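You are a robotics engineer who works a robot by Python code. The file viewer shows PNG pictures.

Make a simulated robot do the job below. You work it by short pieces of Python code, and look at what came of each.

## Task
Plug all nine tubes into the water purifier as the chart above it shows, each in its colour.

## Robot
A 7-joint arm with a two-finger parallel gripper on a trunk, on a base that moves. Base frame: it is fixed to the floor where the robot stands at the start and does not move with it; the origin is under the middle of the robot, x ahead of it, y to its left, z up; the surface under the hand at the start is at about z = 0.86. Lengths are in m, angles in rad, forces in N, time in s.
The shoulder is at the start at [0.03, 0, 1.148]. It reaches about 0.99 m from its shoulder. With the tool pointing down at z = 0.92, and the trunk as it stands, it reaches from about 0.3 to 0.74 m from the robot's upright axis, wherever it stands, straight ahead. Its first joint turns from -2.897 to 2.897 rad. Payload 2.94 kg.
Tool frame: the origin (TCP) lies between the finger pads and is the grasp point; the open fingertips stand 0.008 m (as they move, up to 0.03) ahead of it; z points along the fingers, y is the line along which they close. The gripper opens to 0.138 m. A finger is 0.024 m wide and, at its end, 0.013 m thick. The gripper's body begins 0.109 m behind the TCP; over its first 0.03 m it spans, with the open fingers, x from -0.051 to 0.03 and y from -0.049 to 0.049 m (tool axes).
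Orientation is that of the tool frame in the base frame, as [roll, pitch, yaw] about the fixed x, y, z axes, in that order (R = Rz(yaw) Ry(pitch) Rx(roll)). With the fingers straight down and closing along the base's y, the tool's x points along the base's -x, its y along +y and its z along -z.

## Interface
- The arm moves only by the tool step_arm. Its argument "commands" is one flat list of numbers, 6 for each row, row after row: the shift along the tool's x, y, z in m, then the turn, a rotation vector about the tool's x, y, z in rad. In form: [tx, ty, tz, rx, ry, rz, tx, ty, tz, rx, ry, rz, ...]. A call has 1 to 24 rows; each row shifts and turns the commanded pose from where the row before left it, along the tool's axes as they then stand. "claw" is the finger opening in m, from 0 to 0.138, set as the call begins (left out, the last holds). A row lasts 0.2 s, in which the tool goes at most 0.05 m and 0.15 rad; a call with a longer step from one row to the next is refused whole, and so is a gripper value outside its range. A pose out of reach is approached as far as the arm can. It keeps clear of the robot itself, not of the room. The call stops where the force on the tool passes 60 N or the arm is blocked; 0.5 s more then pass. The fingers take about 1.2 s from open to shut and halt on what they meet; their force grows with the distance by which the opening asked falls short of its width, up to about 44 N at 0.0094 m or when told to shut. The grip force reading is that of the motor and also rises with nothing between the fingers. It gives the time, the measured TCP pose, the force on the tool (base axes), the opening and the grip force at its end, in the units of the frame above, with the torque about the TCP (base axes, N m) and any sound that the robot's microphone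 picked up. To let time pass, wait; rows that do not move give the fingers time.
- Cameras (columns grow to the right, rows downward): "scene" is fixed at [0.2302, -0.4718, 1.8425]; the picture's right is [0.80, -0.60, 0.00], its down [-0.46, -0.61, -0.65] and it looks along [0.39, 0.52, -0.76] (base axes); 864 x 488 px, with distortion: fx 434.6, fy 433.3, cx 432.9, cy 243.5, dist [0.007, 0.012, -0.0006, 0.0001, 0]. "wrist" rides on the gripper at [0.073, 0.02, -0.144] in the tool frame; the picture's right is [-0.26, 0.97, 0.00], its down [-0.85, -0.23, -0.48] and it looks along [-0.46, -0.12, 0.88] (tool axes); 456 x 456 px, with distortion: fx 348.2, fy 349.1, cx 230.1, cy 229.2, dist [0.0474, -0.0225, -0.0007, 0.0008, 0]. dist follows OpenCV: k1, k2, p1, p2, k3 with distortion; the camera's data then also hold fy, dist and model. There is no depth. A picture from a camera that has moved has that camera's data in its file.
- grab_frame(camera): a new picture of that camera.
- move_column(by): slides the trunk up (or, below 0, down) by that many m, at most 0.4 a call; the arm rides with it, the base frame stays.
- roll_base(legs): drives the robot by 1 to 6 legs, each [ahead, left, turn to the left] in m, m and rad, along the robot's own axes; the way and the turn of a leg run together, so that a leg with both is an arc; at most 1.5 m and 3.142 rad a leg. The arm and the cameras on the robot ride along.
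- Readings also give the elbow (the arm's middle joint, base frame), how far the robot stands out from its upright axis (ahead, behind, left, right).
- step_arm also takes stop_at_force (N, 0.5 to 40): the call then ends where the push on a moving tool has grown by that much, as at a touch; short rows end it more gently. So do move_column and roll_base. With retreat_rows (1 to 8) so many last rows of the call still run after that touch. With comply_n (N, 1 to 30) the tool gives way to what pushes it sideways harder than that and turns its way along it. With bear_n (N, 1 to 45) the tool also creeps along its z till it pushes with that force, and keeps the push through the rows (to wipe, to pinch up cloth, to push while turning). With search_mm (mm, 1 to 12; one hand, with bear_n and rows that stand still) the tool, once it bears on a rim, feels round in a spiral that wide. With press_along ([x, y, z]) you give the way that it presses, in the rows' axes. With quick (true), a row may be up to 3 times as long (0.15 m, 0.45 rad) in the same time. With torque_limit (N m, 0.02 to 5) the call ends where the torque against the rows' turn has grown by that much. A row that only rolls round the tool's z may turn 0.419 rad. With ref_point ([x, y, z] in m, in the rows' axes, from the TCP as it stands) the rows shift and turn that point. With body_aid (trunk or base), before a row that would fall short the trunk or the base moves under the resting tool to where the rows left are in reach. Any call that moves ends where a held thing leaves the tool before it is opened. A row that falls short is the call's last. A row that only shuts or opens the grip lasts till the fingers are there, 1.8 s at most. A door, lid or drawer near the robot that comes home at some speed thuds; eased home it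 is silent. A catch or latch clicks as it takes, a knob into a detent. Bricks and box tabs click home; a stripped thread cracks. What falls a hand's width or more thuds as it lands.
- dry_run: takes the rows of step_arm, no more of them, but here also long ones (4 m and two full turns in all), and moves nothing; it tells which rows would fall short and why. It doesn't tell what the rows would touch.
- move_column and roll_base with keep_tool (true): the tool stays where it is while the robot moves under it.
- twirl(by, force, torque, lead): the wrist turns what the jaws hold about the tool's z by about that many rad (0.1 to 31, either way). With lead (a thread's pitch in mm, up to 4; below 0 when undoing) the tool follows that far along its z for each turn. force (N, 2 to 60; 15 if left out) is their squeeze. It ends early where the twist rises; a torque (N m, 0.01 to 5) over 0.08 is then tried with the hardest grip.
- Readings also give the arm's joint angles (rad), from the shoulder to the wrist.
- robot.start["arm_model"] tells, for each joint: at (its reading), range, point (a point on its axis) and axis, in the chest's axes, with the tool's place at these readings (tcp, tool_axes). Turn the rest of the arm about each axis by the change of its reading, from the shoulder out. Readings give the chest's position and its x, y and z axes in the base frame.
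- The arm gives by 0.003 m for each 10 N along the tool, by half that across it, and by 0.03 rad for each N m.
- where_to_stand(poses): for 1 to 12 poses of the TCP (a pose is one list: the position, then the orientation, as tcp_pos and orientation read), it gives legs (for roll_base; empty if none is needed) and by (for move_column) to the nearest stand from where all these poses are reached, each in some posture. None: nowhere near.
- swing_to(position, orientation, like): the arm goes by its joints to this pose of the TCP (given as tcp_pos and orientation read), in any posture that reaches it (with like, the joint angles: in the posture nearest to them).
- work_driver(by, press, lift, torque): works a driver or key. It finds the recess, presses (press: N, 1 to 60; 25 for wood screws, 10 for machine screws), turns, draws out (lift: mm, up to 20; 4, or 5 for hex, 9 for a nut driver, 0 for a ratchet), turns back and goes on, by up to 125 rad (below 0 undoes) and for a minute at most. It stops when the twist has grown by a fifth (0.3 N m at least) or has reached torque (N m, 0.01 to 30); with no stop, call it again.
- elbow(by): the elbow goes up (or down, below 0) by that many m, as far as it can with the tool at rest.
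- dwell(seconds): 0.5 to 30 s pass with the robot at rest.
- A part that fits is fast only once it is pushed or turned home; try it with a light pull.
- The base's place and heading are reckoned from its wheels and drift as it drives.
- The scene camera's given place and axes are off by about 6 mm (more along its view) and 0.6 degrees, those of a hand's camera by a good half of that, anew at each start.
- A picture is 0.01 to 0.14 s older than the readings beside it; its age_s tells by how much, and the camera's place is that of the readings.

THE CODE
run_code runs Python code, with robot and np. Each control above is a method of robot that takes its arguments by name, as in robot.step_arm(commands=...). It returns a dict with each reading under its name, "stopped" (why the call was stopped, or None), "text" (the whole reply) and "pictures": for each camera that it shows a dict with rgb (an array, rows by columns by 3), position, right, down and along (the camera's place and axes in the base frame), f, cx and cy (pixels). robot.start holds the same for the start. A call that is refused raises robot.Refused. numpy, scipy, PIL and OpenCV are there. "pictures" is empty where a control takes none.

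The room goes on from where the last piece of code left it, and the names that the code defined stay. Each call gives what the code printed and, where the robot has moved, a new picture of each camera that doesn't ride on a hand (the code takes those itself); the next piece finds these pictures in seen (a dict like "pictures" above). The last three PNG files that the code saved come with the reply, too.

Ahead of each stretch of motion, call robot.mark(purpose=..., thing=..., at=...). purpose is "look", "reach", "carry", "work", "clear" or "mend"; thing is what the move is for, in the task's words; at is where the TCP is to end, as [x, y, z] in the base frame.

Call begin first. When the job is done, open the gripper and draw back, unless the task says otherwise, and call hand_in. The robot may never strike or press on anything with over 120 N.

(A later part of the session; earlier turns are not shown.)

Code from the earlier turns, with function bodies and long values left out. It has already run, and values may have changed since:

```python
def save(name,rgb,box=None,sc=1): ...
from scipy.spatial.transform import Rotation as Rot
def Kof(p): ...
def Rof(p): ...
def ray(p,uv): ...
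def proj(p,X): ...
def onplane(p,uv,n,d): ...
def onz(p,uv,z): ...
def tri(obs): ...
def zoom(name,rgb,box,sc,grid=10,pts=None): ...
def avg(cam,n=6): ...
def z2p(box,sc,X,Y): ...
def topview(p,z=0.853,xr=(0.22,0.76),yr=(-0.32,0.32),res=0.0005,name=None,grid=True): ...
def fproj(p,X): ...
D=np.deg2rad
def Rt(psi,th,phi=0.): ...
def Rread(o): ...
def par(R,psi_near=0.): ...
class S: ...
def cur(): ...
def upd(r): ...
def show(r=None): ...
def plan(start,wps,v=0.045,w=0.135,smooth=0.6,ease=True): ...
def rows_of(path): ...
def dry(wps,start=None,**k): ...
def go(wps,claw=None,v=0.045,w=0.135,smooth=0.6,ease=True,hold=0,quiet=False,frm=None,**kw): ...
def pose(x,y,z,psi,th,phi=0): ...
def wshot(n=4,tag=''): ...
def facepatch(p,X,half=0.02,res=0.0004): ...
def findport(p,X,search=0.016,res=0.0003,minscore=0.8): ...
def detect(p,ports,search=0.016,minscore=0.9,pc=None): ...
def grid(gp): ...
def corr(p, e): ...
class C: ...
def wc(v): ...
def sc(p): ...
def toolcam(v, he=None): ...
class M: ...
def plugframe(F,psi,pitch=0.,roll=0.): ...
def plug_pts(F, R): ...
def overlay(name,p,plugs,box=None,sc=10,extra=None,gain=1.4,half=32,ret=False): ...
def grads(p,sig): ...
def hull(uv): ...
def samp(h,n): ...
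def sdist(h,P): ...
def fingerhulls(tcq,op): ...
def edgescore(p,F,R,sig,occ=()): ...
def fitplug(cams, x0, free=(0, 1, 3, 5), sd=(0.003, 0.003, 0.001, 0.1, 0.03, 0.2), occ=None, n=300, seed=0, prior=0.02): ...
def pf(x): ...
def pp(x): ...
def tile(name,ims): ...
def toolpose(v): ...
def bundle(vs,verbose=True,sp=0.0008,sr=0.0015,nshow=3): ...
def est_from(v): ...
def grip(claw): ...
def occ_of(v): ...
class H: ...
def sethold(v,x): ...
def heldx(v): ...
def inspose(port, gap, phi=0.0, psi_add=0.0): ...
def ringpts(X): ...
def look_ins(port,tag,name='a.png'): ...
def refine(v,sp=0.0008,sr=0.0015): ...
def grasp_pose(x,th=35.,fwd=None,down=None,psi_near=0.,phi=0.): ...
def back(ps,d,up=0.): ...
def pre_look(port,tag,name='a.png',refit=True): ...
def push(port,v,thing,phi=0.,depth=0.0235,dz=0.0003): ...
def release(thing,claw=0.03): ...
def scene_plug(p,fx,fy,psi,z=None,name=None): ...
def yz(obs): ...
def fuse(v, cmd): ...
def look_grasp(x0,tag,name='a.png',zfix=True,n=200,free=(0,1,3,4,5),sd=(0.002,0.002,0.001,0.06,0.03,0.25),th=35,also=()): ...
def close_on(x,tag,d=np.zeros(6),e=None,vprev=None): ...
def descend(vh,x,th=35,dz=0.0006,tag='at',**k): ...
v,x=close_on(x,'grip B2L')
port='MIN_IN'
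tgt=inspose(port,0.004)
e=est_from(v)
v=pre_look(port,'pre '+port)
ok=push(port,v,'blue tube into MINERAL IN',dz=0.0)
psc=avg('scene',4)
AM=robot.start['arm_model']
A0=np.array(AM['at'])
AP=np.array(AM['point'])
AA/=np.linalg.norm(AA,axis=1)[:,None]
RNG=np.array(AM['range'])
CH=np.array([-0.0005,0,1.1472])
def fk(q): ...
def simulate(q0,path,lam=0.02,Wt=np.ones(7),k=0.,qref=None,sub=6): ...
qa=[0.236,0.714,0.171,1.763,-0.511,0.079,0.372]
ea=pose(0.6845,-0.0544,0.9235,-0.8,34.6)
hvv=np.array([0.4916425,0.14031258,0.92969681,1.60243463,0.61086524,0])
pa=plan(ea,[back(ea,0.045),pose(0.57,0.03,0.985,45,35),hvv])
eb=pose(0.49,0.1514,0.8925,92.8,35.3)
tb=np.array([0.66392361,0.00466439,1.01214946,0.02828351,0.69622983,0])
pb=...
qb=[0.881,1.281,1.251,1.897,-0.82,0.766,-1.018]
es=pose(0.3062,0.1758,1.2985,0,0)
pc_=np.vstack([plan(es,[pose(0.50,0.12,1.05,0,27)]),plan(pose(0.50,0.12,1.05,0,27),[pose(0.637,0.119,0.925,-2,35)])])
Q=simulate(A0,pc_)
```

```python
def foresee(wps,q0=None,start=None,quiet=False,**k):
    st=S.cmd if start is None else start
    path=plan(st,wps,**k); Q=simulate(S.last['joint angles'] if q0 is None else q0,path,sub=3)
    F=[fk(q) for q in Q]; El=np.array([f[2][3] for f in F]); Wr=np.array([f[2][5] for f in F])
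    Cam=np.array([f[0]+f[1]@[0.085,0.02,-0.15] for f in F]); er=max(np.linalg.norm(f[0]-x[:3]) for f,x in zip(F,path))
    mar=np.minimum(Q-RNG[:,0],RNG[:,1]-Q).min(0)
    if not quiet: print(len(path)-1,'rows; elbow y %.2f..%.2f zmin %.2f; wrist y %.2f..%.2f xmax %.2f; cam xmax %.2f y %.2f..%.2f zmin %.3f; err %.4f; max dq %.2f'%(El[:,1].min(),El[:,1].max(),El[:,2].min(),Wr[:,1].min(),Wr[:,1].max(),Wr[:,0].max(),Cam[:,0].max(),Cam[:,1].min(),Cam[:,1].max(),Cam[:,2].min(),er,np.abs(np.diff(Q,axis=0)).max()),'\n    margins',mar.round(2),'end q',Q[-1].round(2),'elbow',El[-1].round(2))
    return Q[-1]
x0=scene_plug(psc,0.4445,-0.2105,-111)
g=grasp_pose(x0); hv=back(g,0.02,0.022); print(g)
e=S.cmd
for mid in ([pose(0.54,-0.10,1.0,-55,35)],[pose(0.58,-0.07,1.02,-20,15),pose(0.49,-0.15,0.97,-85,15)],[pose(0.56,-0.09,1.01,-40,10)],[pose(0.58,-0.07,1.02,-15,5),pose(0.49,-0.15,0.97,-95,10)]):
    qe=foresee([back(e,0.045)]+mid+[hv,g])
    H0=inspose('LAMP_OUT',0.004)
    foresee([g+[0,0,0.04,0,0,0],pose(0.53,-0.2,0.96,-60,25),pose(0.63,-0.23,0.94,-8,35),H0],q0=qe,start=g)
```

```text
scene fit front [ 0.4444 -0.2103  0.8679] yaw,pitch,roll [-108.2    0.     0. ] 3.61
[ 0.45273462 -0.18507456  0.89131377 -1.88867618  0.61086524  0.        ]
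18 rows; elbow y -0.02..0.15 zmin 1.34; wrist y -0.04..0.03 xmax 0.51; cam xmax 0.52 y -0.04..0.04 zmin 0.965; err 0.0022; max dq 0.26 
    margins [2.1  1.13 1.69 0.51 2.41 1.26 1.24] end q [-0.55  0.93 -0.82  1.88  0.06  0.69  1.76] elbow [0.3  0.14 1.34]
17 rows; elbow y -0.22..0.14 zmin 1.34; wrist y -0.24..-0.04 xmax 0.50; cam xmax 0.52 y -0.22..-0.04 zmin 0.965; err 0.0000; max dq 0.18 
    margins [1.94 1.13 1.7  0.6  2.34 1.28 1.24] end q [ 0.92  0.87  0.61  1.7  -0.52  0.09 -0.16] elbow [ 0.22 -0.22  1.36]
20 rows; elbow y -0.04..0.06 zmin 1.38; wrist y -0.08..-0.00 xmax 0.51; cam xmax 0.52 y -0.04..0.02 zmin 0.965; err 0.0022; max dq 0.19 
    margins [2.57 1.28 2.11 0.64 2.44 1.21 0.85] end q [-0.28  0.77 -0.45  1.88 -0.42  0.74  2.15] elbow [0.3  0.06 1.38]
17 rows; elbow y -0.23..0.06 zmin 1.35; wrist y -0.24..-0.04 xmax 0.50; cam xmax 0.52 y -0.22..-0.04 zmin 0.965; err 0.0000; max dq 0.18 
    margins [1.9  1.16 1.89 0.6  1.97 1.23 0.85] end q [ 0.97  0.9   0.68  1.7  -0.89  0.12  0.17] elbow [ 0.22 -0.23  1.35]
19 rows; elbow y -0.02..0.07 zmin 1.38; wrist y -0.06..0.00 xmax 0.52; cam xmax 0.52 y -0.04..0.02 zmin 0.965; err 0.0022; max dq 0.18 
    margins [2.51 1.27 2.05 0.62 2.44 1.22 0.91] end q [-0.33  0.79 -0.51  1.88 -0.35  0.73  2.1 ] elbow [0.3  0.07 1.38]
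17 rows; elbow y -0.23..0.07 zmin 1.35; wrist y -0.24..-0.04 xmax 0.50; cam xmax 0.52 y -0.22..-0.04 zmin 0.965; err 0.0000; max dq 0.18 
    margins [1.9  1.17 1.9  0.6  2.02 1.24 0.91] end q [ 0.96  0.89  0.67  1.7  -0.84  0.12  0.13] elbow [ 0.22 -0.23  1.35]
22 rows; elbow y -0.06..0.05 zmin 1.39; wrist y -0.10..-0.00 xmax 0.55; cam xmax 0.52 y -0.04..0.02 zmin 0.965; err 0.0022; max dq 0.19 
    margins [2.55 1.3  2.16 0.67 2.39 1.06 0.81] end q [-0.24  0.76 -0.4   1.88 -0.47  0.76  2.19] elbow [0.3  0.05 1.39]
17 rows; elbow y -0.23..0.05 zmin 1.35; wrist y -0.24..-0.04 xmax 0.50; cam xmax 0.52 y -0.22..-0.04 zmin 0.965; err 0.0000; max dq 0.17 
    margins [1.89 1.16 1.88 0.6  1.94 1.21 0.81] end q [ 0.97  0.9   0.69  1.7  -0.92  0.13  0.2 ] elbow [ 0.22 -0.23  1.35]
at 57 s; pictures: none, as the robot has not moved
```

```python
robot.mark(purpose='reach',thing='blue tube from MINERAL IN, free plug',at=[float(x) for x in g[:3]])
wp=[back(e,0.04),pose(0.55,-0.09,1.015,-48,20),hv]
foresee(wp)
go(wp,frm=e)
vh,x=look_grasp(x0,'hover B2R',sd=(0.003,0.003,0.001,0.06,0.04,0.25),n=400)
```

```text
17 rows; elbow y -0.02..0.09 zmin 1.39; wrist y -0.03..0.01 xmax 0.51; cam xmax 0.52 y -0.03..0.03 zmin 1.004; err 0.0022; max dq 0.18 
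    margins [2.42 1.32 1.95 0.61 2.44 1.21 1.  ] end q [-0.42  0.74 -0.62  1.87 -0.27  0.8   2.  ] elbow [0.28 0.09 1.39]
t 61.2 tcp [ 0.4564 -0.1733  0.9299] psi,th,phi [-108.24   35.07    0.12] F [-0.1, -0.4, 1.1] T [-0.02, 0.0, 0.01] open 0.0305 gf 0.1 stopped None
   q [-0.396, 0.726, -0.578, 1.874, -0.311, 0.806, 2.042] elbow [0.2768, 0.0832, 1.3988] chest [-0.0012, -0.0003, 1.1477]
    ["joints allow a turn about the tool's z of: [2.094, -5.585]"]
   err mm [0.1 0.9 0.2] deg [-0.02  0.07  0.12]
[] front [ 0.4411 -0.2093  0.8679] yaw,pitch,roll [-107.8    0.1  -11.4] 3.21
correction mm [ -7.3  -9.7 -38.7] [ 0.4 -0.1 -0.1]
at 61 s; pictures: scene, a.png
```

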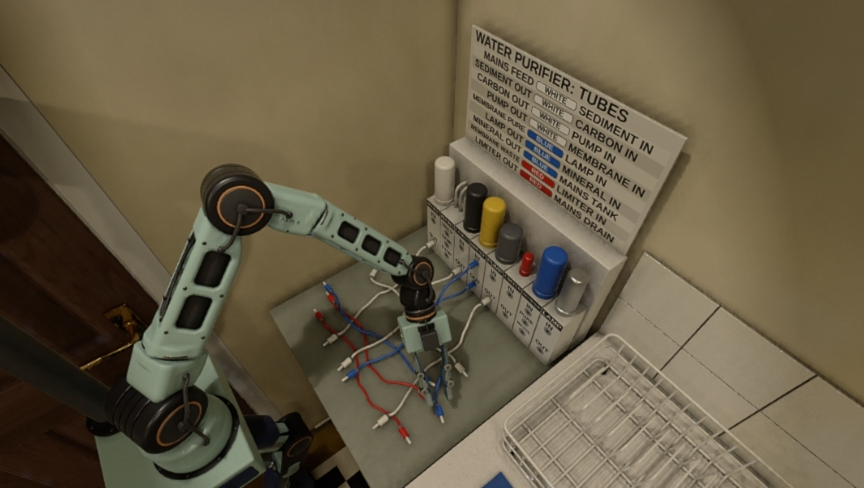

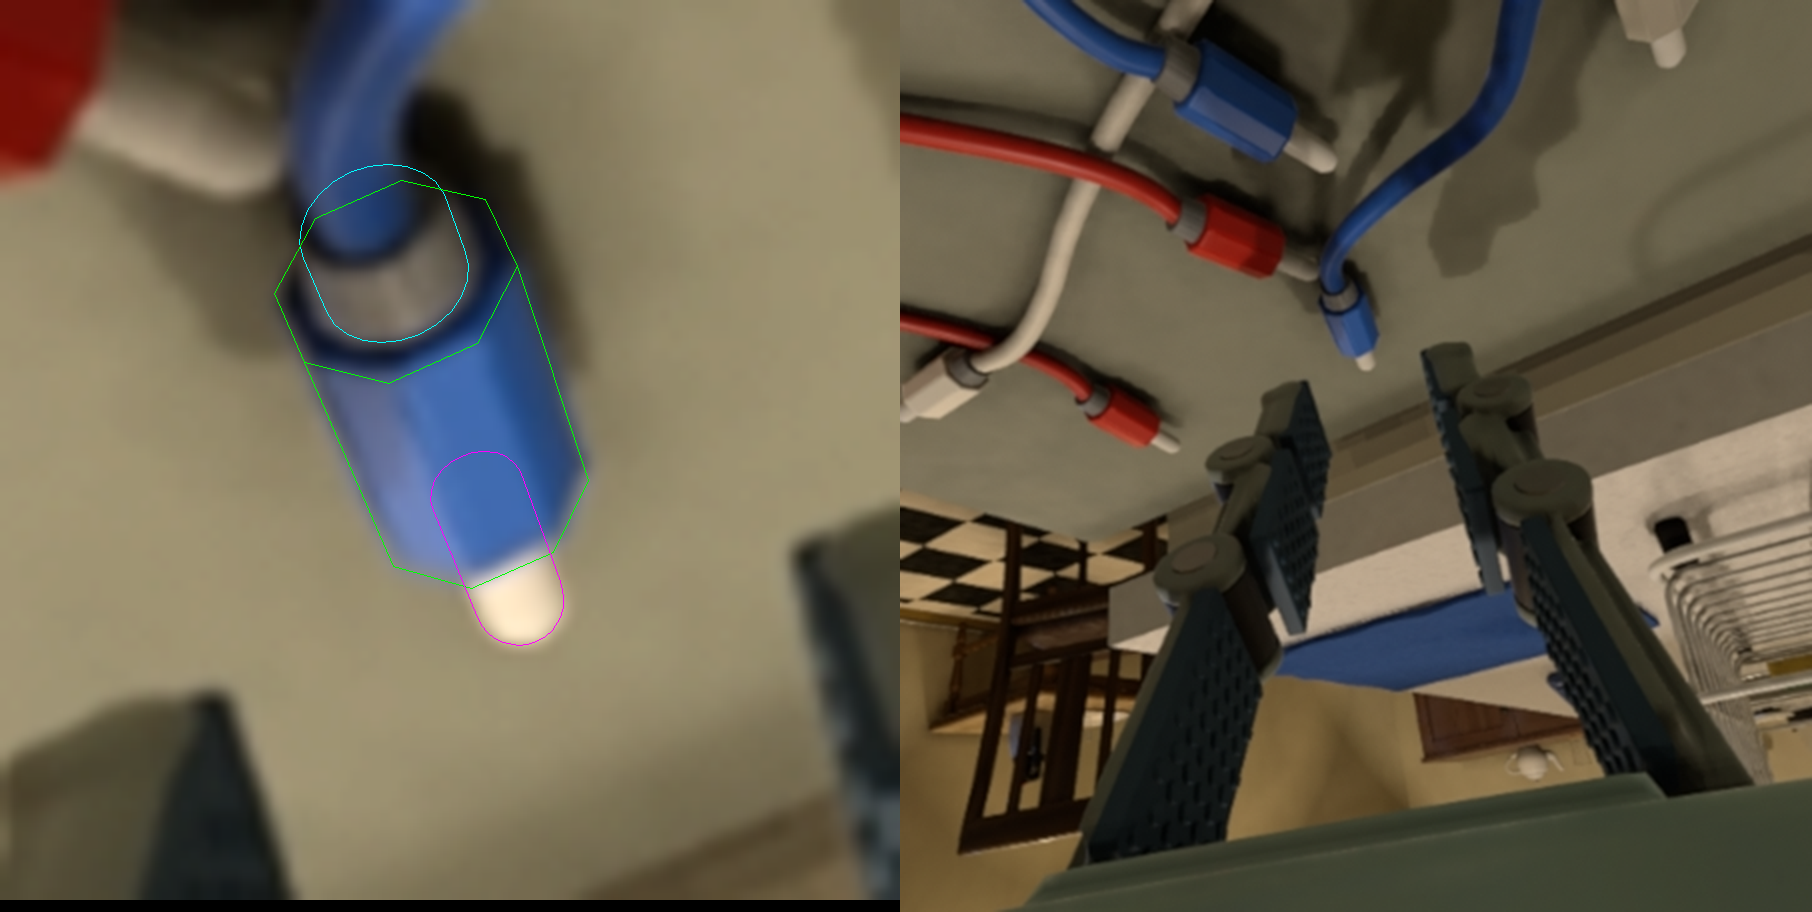

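```python
vR1=vh
v,x=descend(vh,x,tag='at B2R',dz=0.0004)
```

```text
t 62.3 tcp [ 0.4479 -0.1843  0.8916] psi,th,phi [-107.98   35.12    0.07] F [-0.3, -0.3, -0.4] T [-0.01, -0.01, -0.01] open 0.0305 gf 0.0 stopped None
   q [-0.374, 0.803, -0.571, 1.899, -0.304, 0.705, 2.058] elbow [0.2974, 0.0856, 1.3769] chest [-0.001, -0.0003, 1.1477]
    ["joints allow a turn about the tool's z of: [2.094, -5.585]"]
   err mm [-1.3 -0.3 -0.1] deg [-0.16  0.12  0.07]
[] front [ 0.4417 -0.2075  0.8679] yaw,pitch,roll [-107.8   -0.5  -13. ] 3.15
correction mm [ 1.3  2.4 -0.2] [ 0.1 -0.1 -0. ]
at 62 s; pictures: scene, a.png
```

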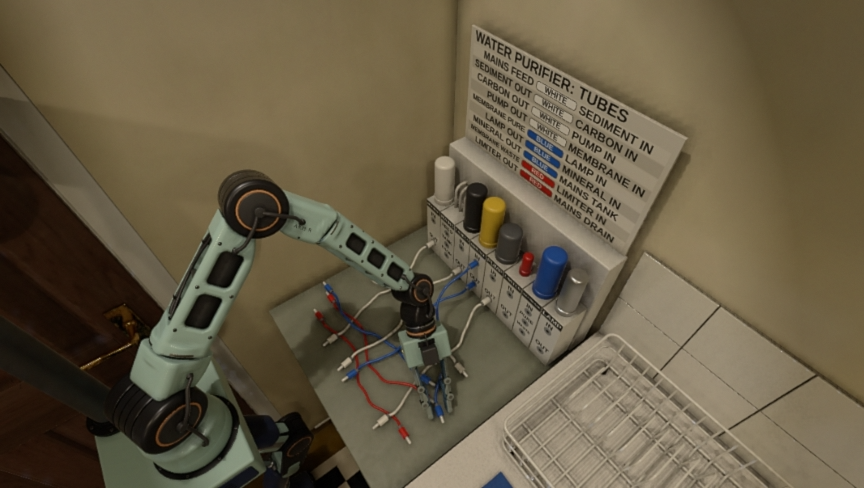

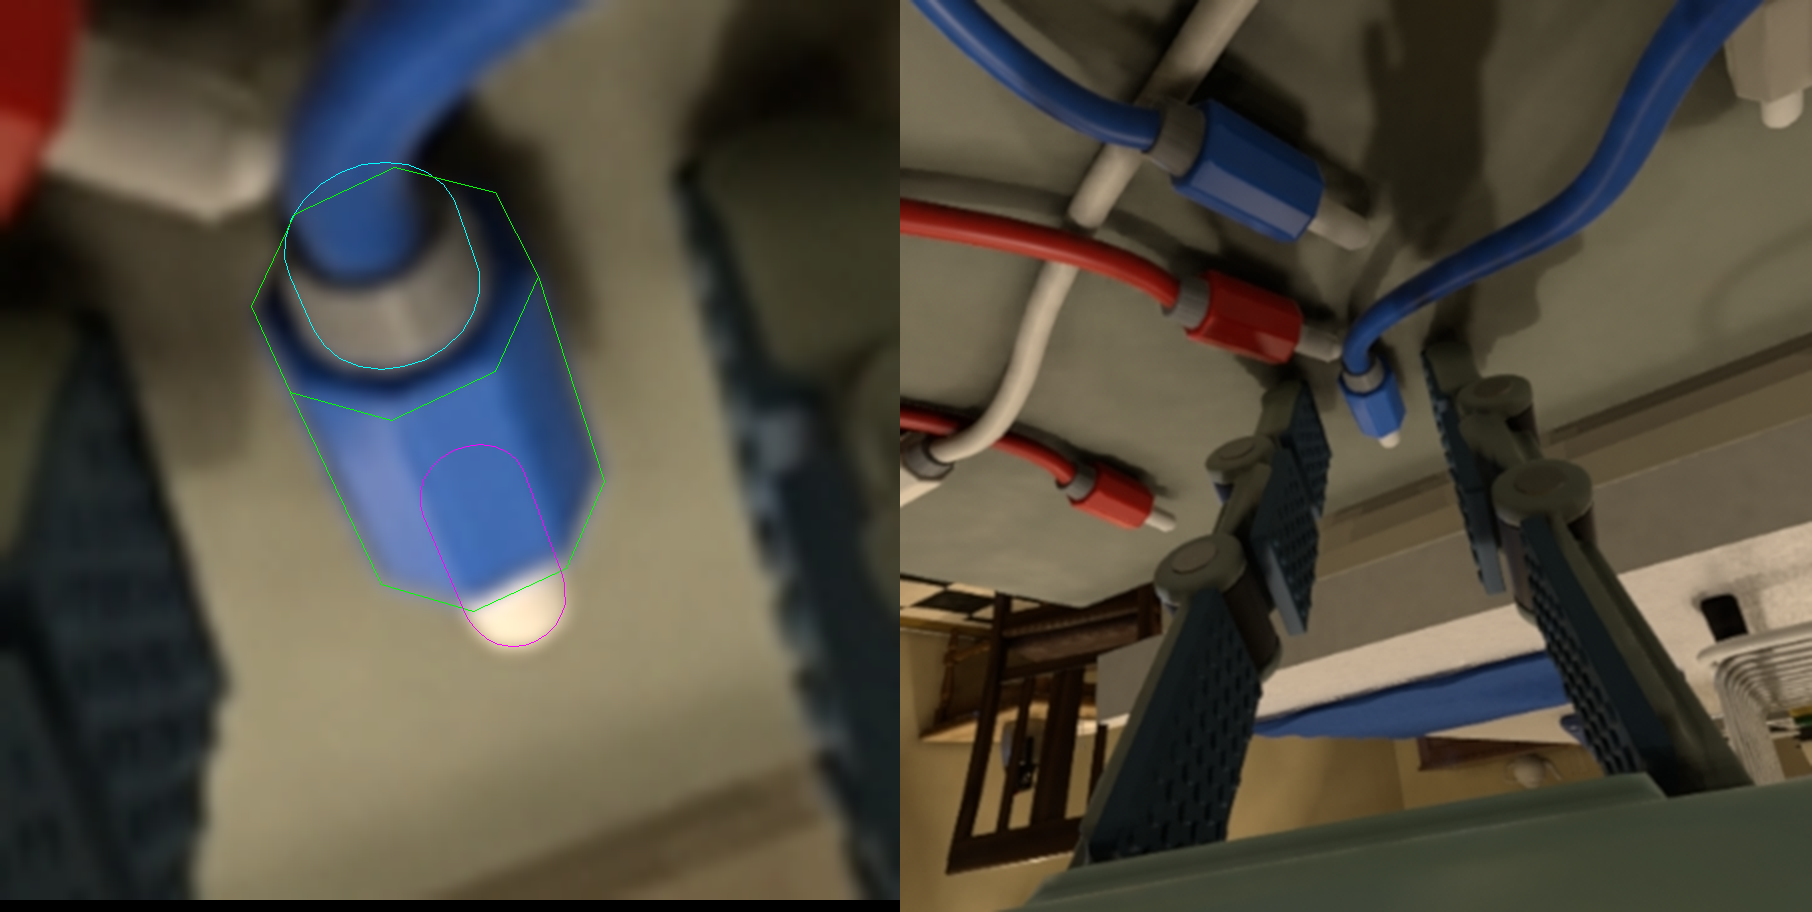

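```python
vR1b=v
e=est_from(v); a=np.array([np.cos(e[3]),np.sin(e[3]),0])
v,x=close_on(x,'grip B2R',d=np.r_[-0.002*a,0,0,0],e=e)
assert 0.011<S.last['opening']<0.017
port='LAMP_OUT'; tgt=inspose(port,0.004); print(tgt)
robot.mark(purpose='carry',thing='blue tube to LAMP OUT',at=[float(x) for x in inspose(port,-0.016)[:3]])
e=est_from(v)
wp=[e+[0.002,-0.002,0.03,0,0,0],pose(0.50,-0.20,0.95,-70,30),pose(0.60,-0.228,0.945,-16,33),tgt-[0.015,0,-0.003,0,0,0],tgt]
foresee(wp,start=e,v=0.04)
go(wp,frm=e,v=0.04)
v=pre_look(port,'pre '+port)
```

```text
t 63.7 tcp [ 0.4495 -0.1829  0.8912] psi,th,phi [-108.     35.12   -0.03] F [-0.3, 0.9, -0.2] T [-0.06, -0.05, 0.01] open 0.0147 gf 43.8 stopped None
   q [-0.377, 0.803, -0.569, 1.897, -0.302, 0.707, 2.059] elbow [0.2969, 0.0863, 1.3791] chest [-0.001, -0.0003, 1.1477]
    ['mean force: [0.32, 0.03, 0.13]', "joints allow a turn about the tool's z of: [2.094, -5.585]"]
front [ 0.4407 -0.2086  0.8679] yaw,pitch,roll [-108.8   -0.8   -6.5] 2.96
in hand: front [-0.0087 -0.0003  0.035 ] axis [-0.81  -0.014  0.586] tilt 35.9 side -0.8
[ 0.66664911 -0.23459585  0.92266535  0.01379183  0.62664483  0.        ]
17 rows; elbow y -0.24..0.09 zmin 1.35; wrist y -0.24..-0.03 xmax 0.51; cam xmax 0.52 y -0.22..-0.04 zmin 0.965; err 0.0010; max dq 0.21 
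    margins [1.88 1.14 1.83 0.53 1.96 1.27 0.94] end q [ 0.97  0.92  0.74  1.65 -0.91  0.26  0.19] elbow [ 0.22 -0.24  1.35]
t 67.6 tcp [ 0.6645 -0.2357  0.9214] psi,th,phi [ 0.72 35.98  0.07] F [-0.9, -0.5, -0.8] T [-0.01, -0.01, 0.04] open 0.0147 gf 43.4 stopped None
   q [0.977, 0.922, 0.742, 1.655, -0.944, 0.257, 0.227] elbow [0.2194, -0.2381, 1.345] chest [-0.001, -0.0003, 1.1482]
    ["joints allow a turn about the tool's z of: [4.538, -3.491]"]
   err mm [-2.1 -1.1 -1.3] deg [-0.07  0.08  0.07]
['PURE', 'WASTE'] front [ 0.6928 -0.2348  0.8986] yaw,pitch,roll [-0.2  0.2 -6.4] tip-port mm [-5.5 -0.4 -0.8]
at 68 s; pictures: scene, b.png, a.png
```

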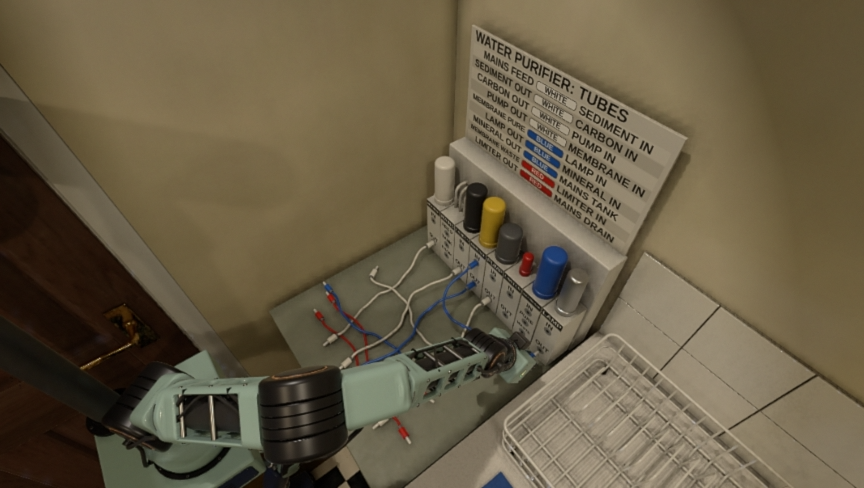

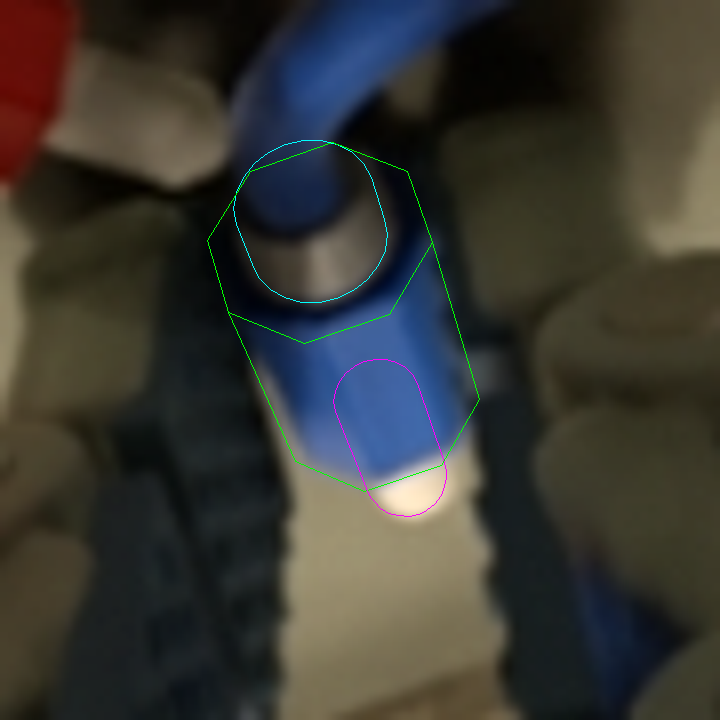

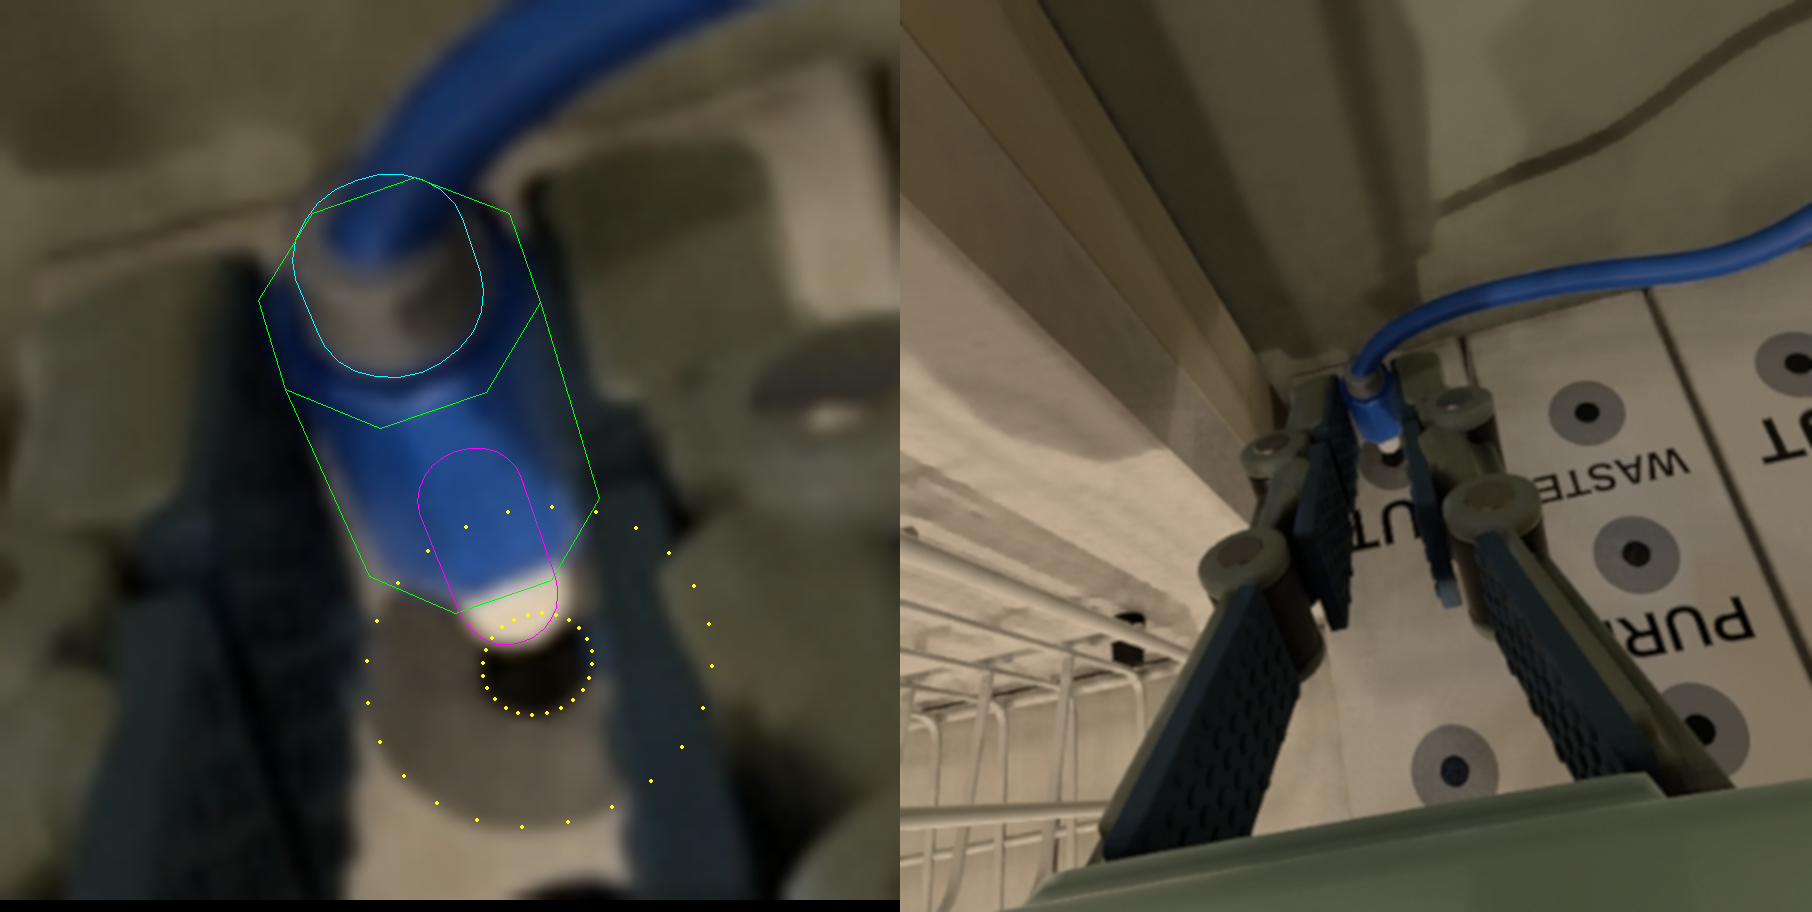

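```python
ok=push(port,v,'blue tube into LAMP OUT',dz=0.0)
assert ok
release('blue tube in LAMP OUT')
vL=wshot(tag='after LAMP_OUT'); detect(vL,C.ports,0.006,minscore=0.95,pc=wc(vL)); refine(vL); save('a.png',vL['rgb'],None,2)
psc2=avg('scene',4); topview(sc(psc2),z=C.zt+0.006,name='b.png')
```

```text
t 69.7 tcp [ 0.6867 -0.2353  0.9243] psi,th,phi [ 0.72 34.66  0.17] F [-19.2, 1.5, 2.8] T [0.03, 0.31, -0.03] open 0.0147 gf 43.4 stopped None
   q [0.949, 0.986, 0.787, 1.539, -0.913, 0.363, 0.166] elbow [0.2305, -0.2386, 1.3253] chest [-0.0018, 0.0007, 1.1481]
    ["joints allow a turn about the tool's z of: [4.363, -3.316]", 'heard: snap']
   err mm [-7.4 -0.7  1.6] deg [-0.07 -1.24  0.17]
snap True tip-port mm [15.5 -0.7  0.7]
t 70.5 tcp [ 0.686  -0.2353  0.9224] psi,th,phi [ 0.79 35.87  0.02] F [3.9, -1.5, -1.4] T [0.0, 0.0, -0.07] open 0.0147 gf 43.0 stopped None
   q [0.951, 0.965, 0.764, 1.574, -0.922, 0.311, 0.187] elbow [0.2267, -0.2363, 1.3328] chest [0.0006, -0.0006, 1.1481]
    ["joints allow a turn about the tool's z of: [4.538, -3.316]"]
   err mm [ 4.  -0.7 -0.3] deg [ 0.   -0.04  0.02]
after pull: tip-port mm [15.3 -0.7 -0.3]
released 0.0295 [-0.5, -0.4, 0.0]
at 72 s; pictures: scene, a.png, b.png
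```

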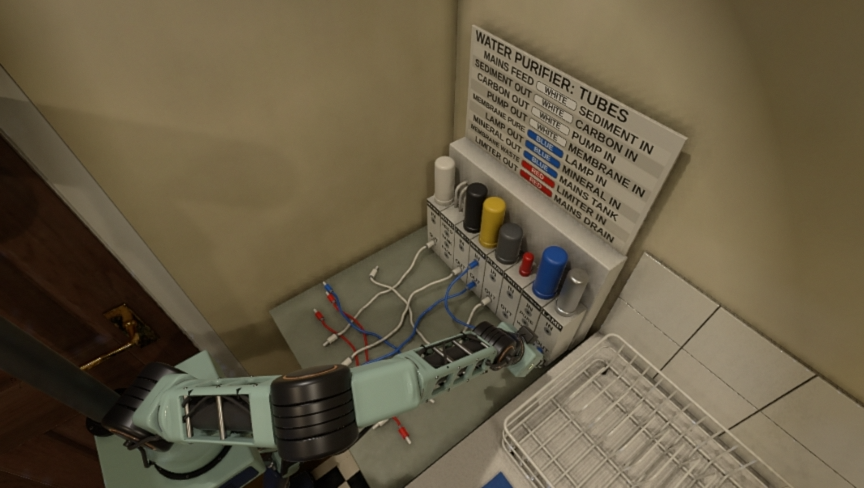

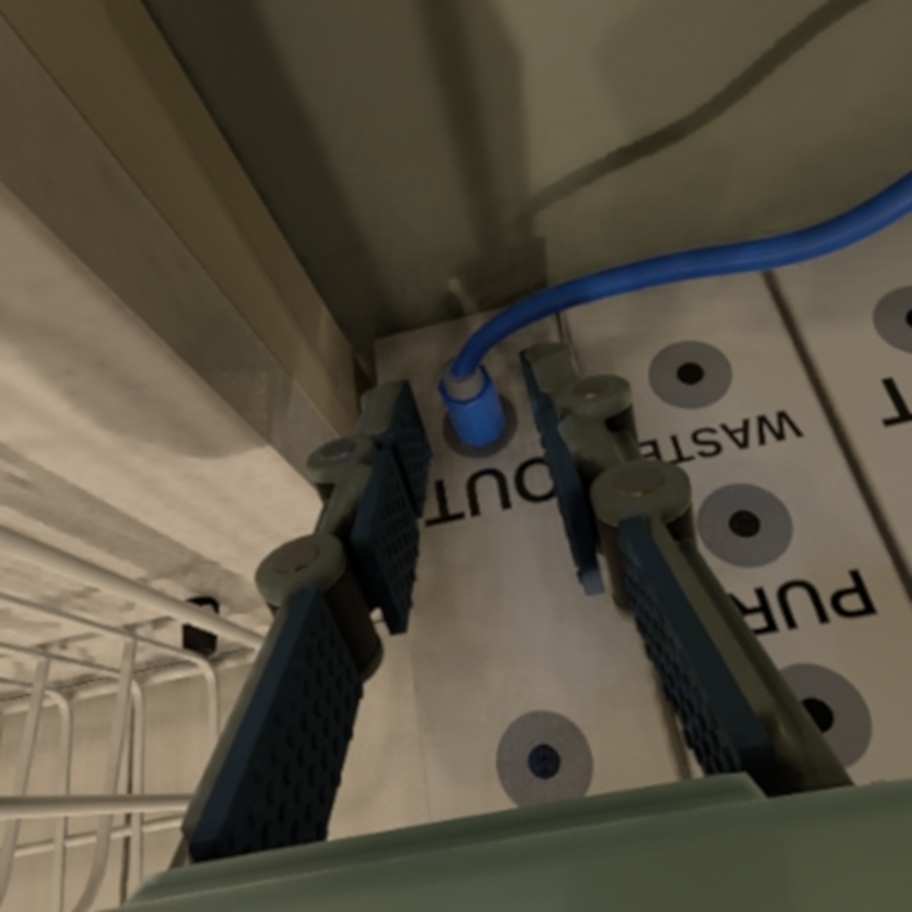

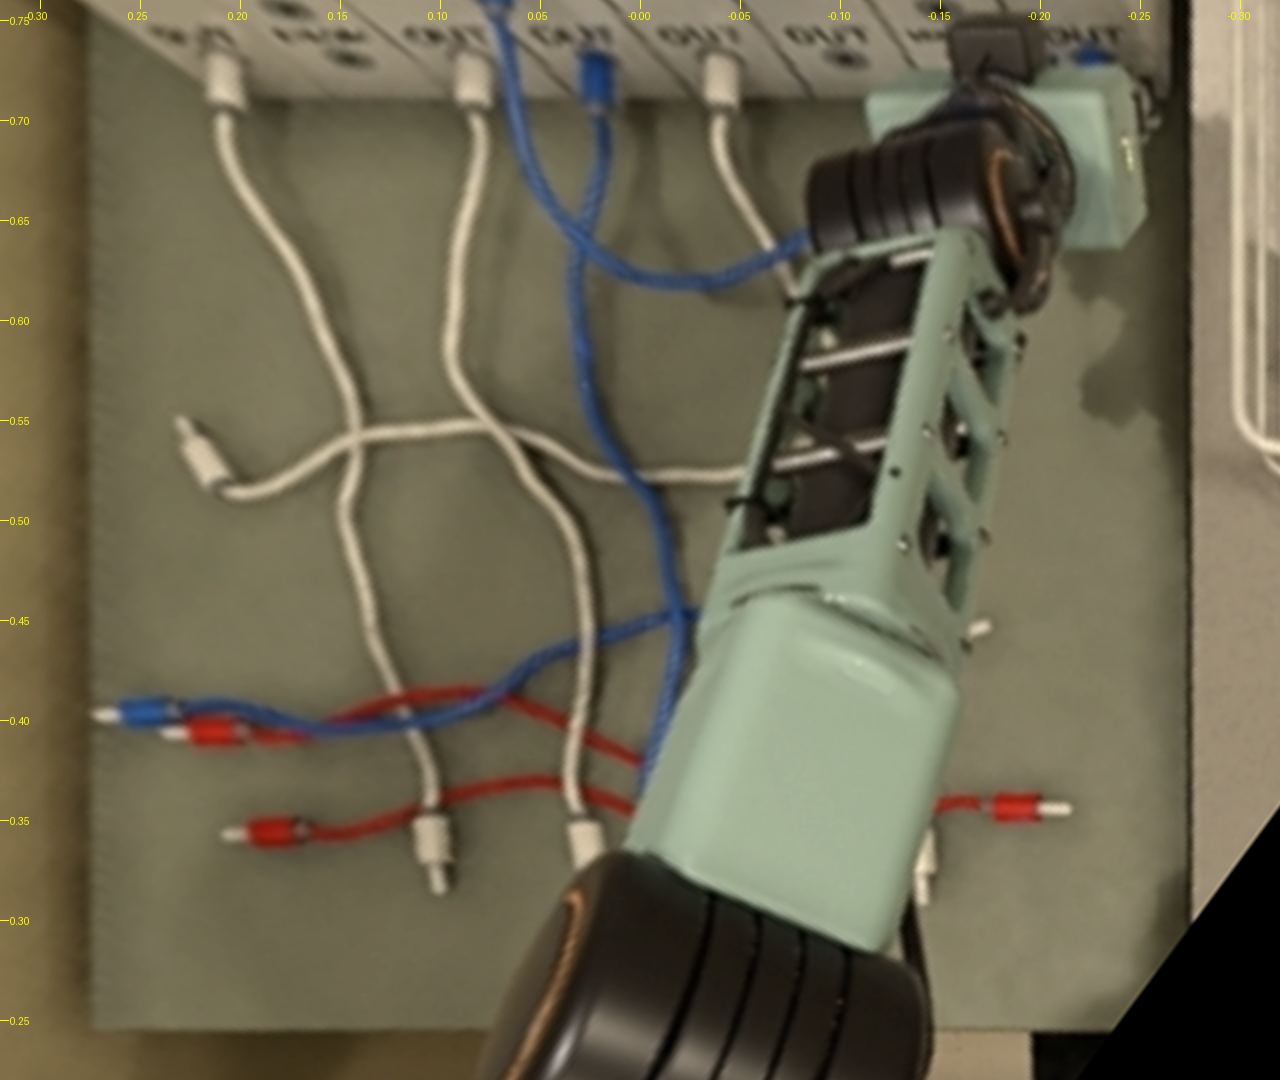

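```python
x0=scene_plug(psc,0.327,0.024,-169,name='a.png'); x0[0]-=0.002
g=grasp_pose(x0,psi_near=-3); hv=back(g,0.02,0.022); print(g)
e=S.cmd
tg=np.r_[C.ports['PUMP_IN']+[-0.047,0,0.023],0,D(35),0]
for mid in ([pose(0.52,-0.12,1.02,-70,25)],[pose(0.60,-0.2,1.02,-15,20),pose(0.45,-0.08,1.0,-100,25)],[pose(0.60,-0.2,1.02,-20,35),pose(0.45,-0.08,1.0,-100,35)],[pose(0.55,-0.15,1.02,-50,10)]):
    qe=foresee([back(e,0.045)]+mid+[hv,g])
    foresee([g+[0,0,0.04,0,0,0],pose(0.39,-0.03,1.0,-125,30),pose(0.52,-0.07,1.04,-60,28),pose(0.63,-0.06,1.02,-8,35),tg],q0=qe,start=g)
dry([back(e,0.045),pose(0.52,-0.12,1.02,-70,25),hv,g],start=e)
```

```text
scene fit front [0.3265 0.0243 0.8679] yaw,pitch,roll [-168.8    0.     0. ] 4.08
[ 0.35059788  0.02948755  0.89131377 -2.94627072  0.61086524  0.        ]
25 rows; elbow y -0.24..0.06 zmin 1.33; wrist y -0.24..0.08 xmax 0.53; cam xmax 0.54 y -0.22..0.08 zmin 0.965; err 0.0037; max dq 0.24 
    margins [1.87 1.1  1.78 0.63 1.94 0.73 0.  ] end q [-0.23  0.73 -0.13  1.86  0.04  1.16  3.  ] elbow [0.29 0.06 1.39]
24 rows; elbow y -0.09..0.06 zmin 1.39; wrist y -0.05..0.09 xmax 0.51; cam xmax 0.51 y -0.03..0.10 zmin 0.965; err 0.0000; max dq 0.22 
    margins [2.37 1.33 2.08 0.57 2.1  0.76 0.  ] end q [ 0.49  0.55  0.49  1.81 -0.65  0.27  0.44] elbow [ 0.23 -0.09  1.44]
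26 rows; elbow y -0.24..0.05 zmin 1.33; wrist y -0.24..0.07 xmax 0.53; cam xmax 0.53 y -0.22..0.07 zmin 0.965; err 0.0037; max dq 0.20 
    margins [1.84 1.1  1.75 0.59 1.94 0.72 0.  ] end q [-0.22  0.73 -0.12  1.86  0.03  1.16  3.  ] elbow [0.29 0.05 1.39]
24 rows; elbow y -0.09..0.06 zmin 1.39; wrist y -0.05..0.09 xmax 0.51; cam xmax 0.51 y -0.03..0.10 zmin 0.965; err 0.0000; max dq 0.22 
    margins [2.37 1.33 2.08 0.57 2.1  0.76 0.  ] end q [ 0.49  0.55  0.49  1.81 -0.66  0.27  0.44] elbow [ 0.23 -0.09  1.44]
25 rows; elbow y -0.24..0.06 zmin 1.33; wrist y -0.24..0.09 xmax 0.53; cam xmax 0.53 y -0.22..0.08 zmin 0.965; err 0.0037; max dq 0.28 
    margins [1.86 1.1  1.78 0.51 1.8  0.71 0.  ] end q [-0.23  0.73 -0.13  1.86  0.04  1.16  3.  ] elbow [0.29 0.06 1.39]
24 rows; elbow y -0.09..0.06 zmin 1.39; wrist y -0.05..0.09 xmax 0.51; cam xmax 0.51 y -0.03..0.10 zmin 0.965; err 0.0000; max dq 0.22 
    margins [2.37 1.33 2.08 0.57 2.1  0.76 0.  ] end q [ 0.49  0.55  0.49  1.81 -0.65  0.27  0.44] elbow [ 0.23 -0.09  1.44]
26 rows; elbow y -0.24..0.05 zmin 1.33; wrist y -0.24..0.07 xmax 0.53; cam xmax 0.53 y -0.22..0.07 zmin 0.965; err 0.0037; max dq 0.19 
    margins [1.87 1.1  1.78 0.66 1.94 0.74 0.  ] end q [-0.22  0.73 -0.12  1.86  0.03  1.16  3.  ] elbow [0.29 0.05 1.39]
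24 rows; elbow y -0.09..0.06 zmin 1.39; wrist y -0.05..0.09 xmax 0.51; cam xmax 0.51 y -0.03..0.10 zmin 0.965; err 0.0000; max dq 0.22 
    margins [2.37 1.33 2.08 0.57 2.1  0.76 0.  ] end q [ 0.49  0.55  0.49  1.81 -0.65  0.27  0.44] elbow [ 0.23 -0.09  1.44]
25 rows; every row is in reach
at 72 s; pictures: scene, a.png
```

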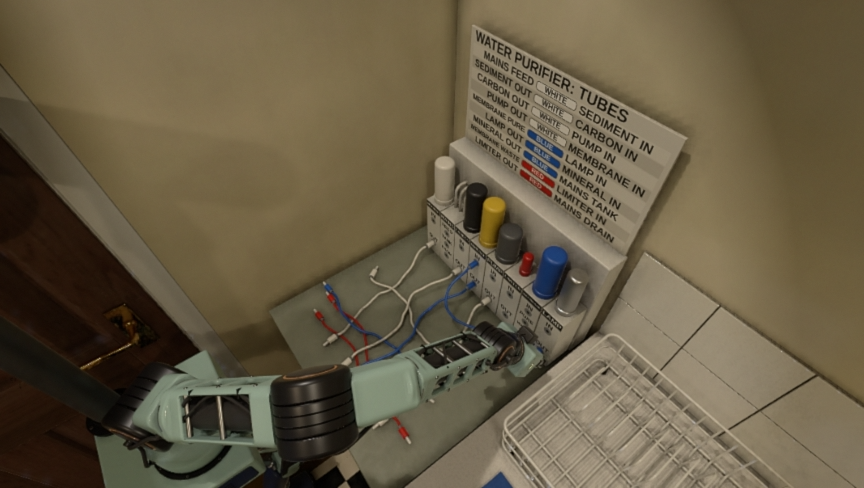

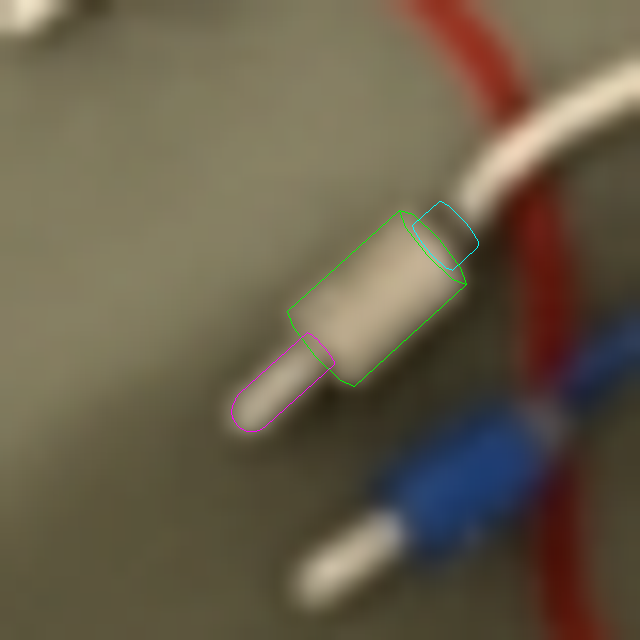

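```python
robot.mark(purpose='reach',thing='white tube from CARBON OUT, free plug',at=[float(x) for x in g[:3]])
wp=[back(e,0.04),pose(0.52,-0.12,1.02,-68,25),hv]
foresee(wp,w=0.145)
go(wp,frm=e,w=0.145,claw=0.026)
vh,x=look_grasp(x0,'hover W2N',sd=(0.003,0.003,0.001,0.06,0.05,0.25),n=400)
```

```text
23 rows; elbow y -0.24..0.05 zmin 1.33; wrist y -0.24..0.08 xmax 0.53; cam xmax 0.54 y -0.22..0.08 zmin 0.995; err 0.0037; max dq 0.25 
    margins [1.87 1.1  1.78 0.63 1.94 0.73 0.  ] end q [-0.2   0.67 -0.09  1.82  0.01  1.26  3.  ] elbow [0.27 0.05 1.41]
t 76.7 tcp [0.3628 0.0312 0.9305] psi,th,phi [-168.91   35.18   -0.12] F [-0.8, 0.2, -0.1] T [-0.03, 0.01, 0.02] open 0.0252 gf 0.1 stopped None
   q [-0.246, 0.674, -0.154, 1.817, 0.042, 1.272, 3.018] elbow [0.2787, 0.0563, 1.4086] chest [0.001, 0.0001, 1.1476]
    ["joints allow a turn about the tool's z of: [0.873, -6.283]"]
   err mm [ 0.9 -0.5  0.8] deg [-0.1   0.18 -0.12]
[] front [0.3244 0.0229 0.8679] yaw,pitch,roll [-169.9    0.9   10.7] 2.91
correction mm [-12.3  -3.2 -39.3] [-1.  -0.2  0.1]
at 77 s; pictures: scene, a.png
```

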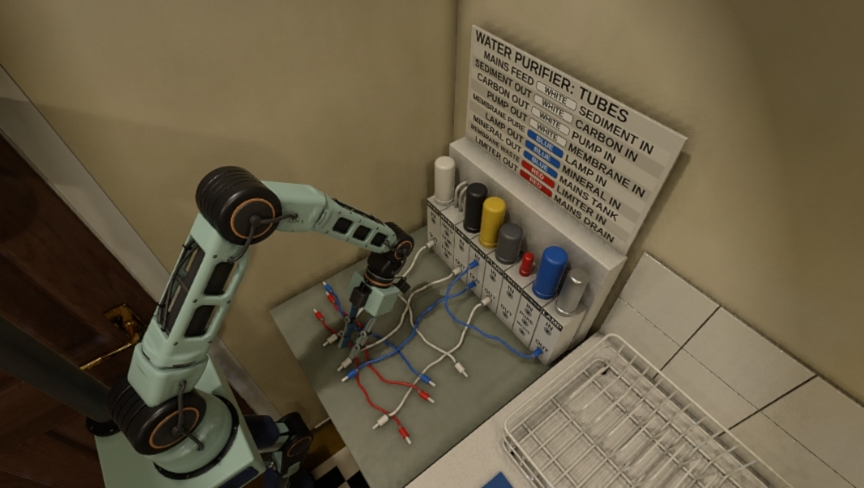

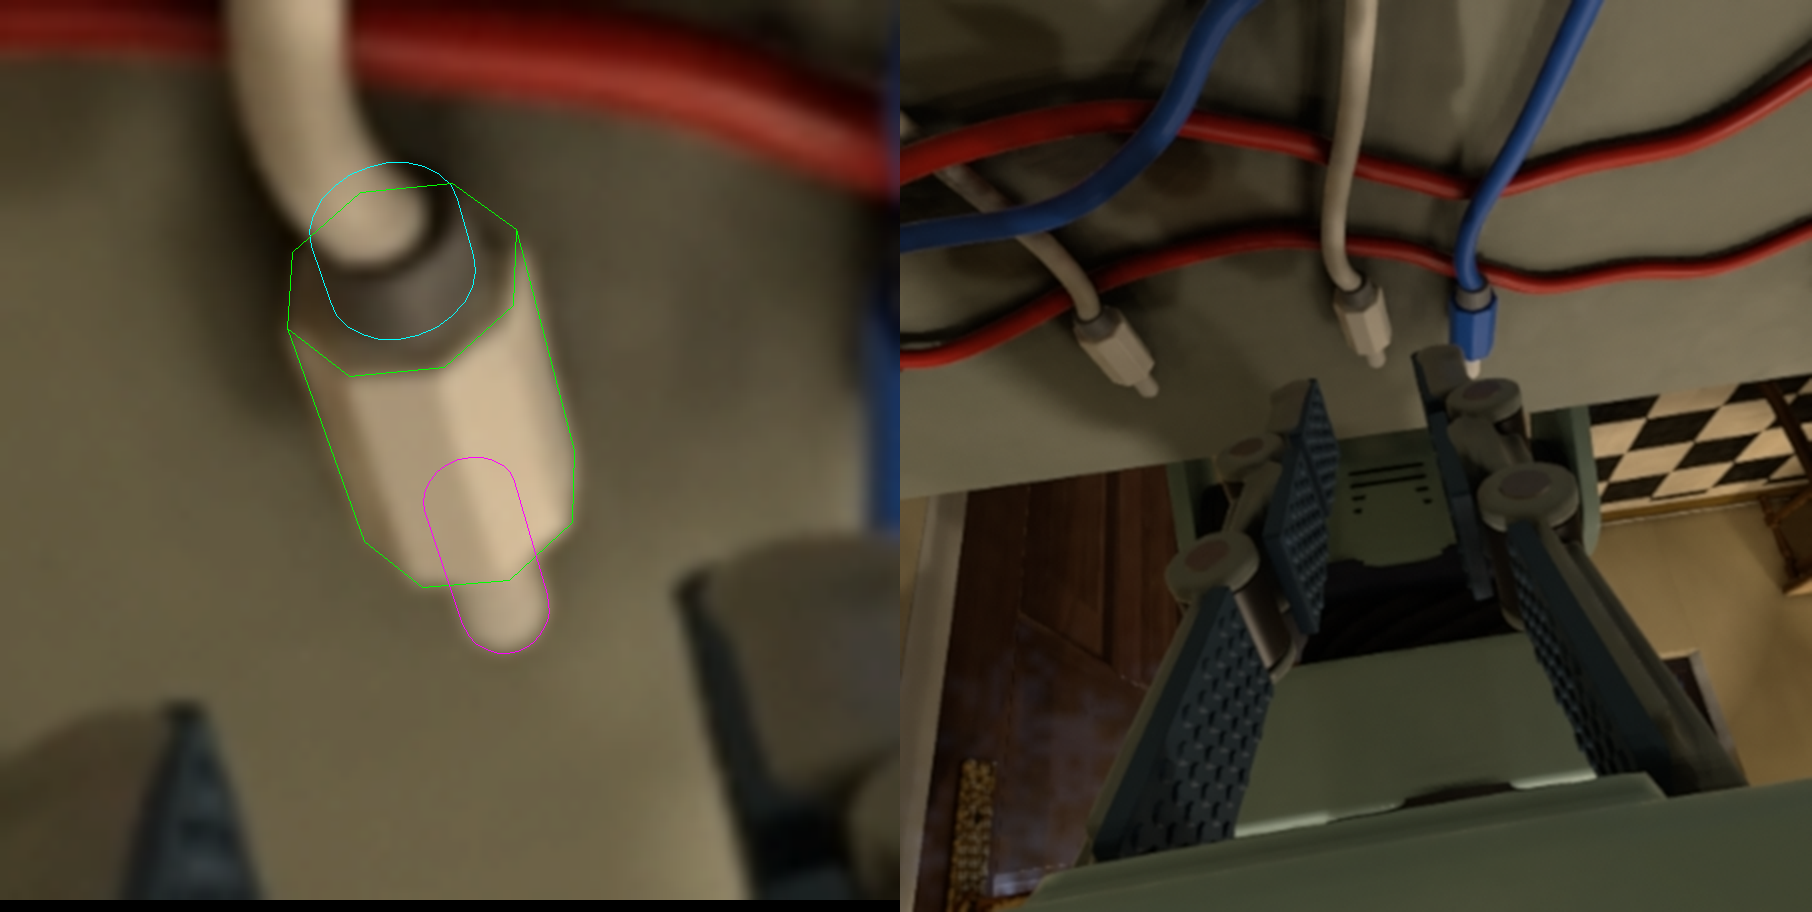

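```python
xB3,s=fitplug([wc(vh)],[0.321,-0.008,C.zp,D(-178),0,0],free=(0,1,3,4,5),occ=[occ_of(vh)]); print('B3N',pp(xB3),s)
x_=x.copy(); x_[1]+=0.0012; x_[0]+=0.0005; x_[3]=D(-169)
v,x=descend(vh,x_,tag='at W2N',dz=0.0004)
```

```text
B3N front [ 0.3128 -0.0125  0.8679] yaw,pitch,roll [-175.7    4.2   -3.8] 2.934962077242813
t 77.8 tcp [0.3503 0.0299 0.8934] psi,th,phi [-168.8    35.18    0.12] F [0.6, 0.4, 1.6] T [-0.1, -0.04, 0.01] open 0.0253 gf 0.3 stopped None
   q [-0.4, 0.754, -0.346, 1.861, 0.173, 1.185, 2.897] elbow [0.2815, 0.0934, 1.389] chest [-0.001, 0.0002, 1.1476]
    ["joints allow a turn about the tool's z of: [0.873, -6.283]"]
   err mm [-0.7  0.7  1.7] deg [0.2  0.18 0.12]
[] front [0.3264 0.024  0.8679] yaw,pitch,roll [-170.4   -0.3   17.5] 2.65
correction mm [ 1.8 -0.4 -2.1] [-1.5 -0.1 -0.1]
at 78 s; pictures: scene, a.png
```

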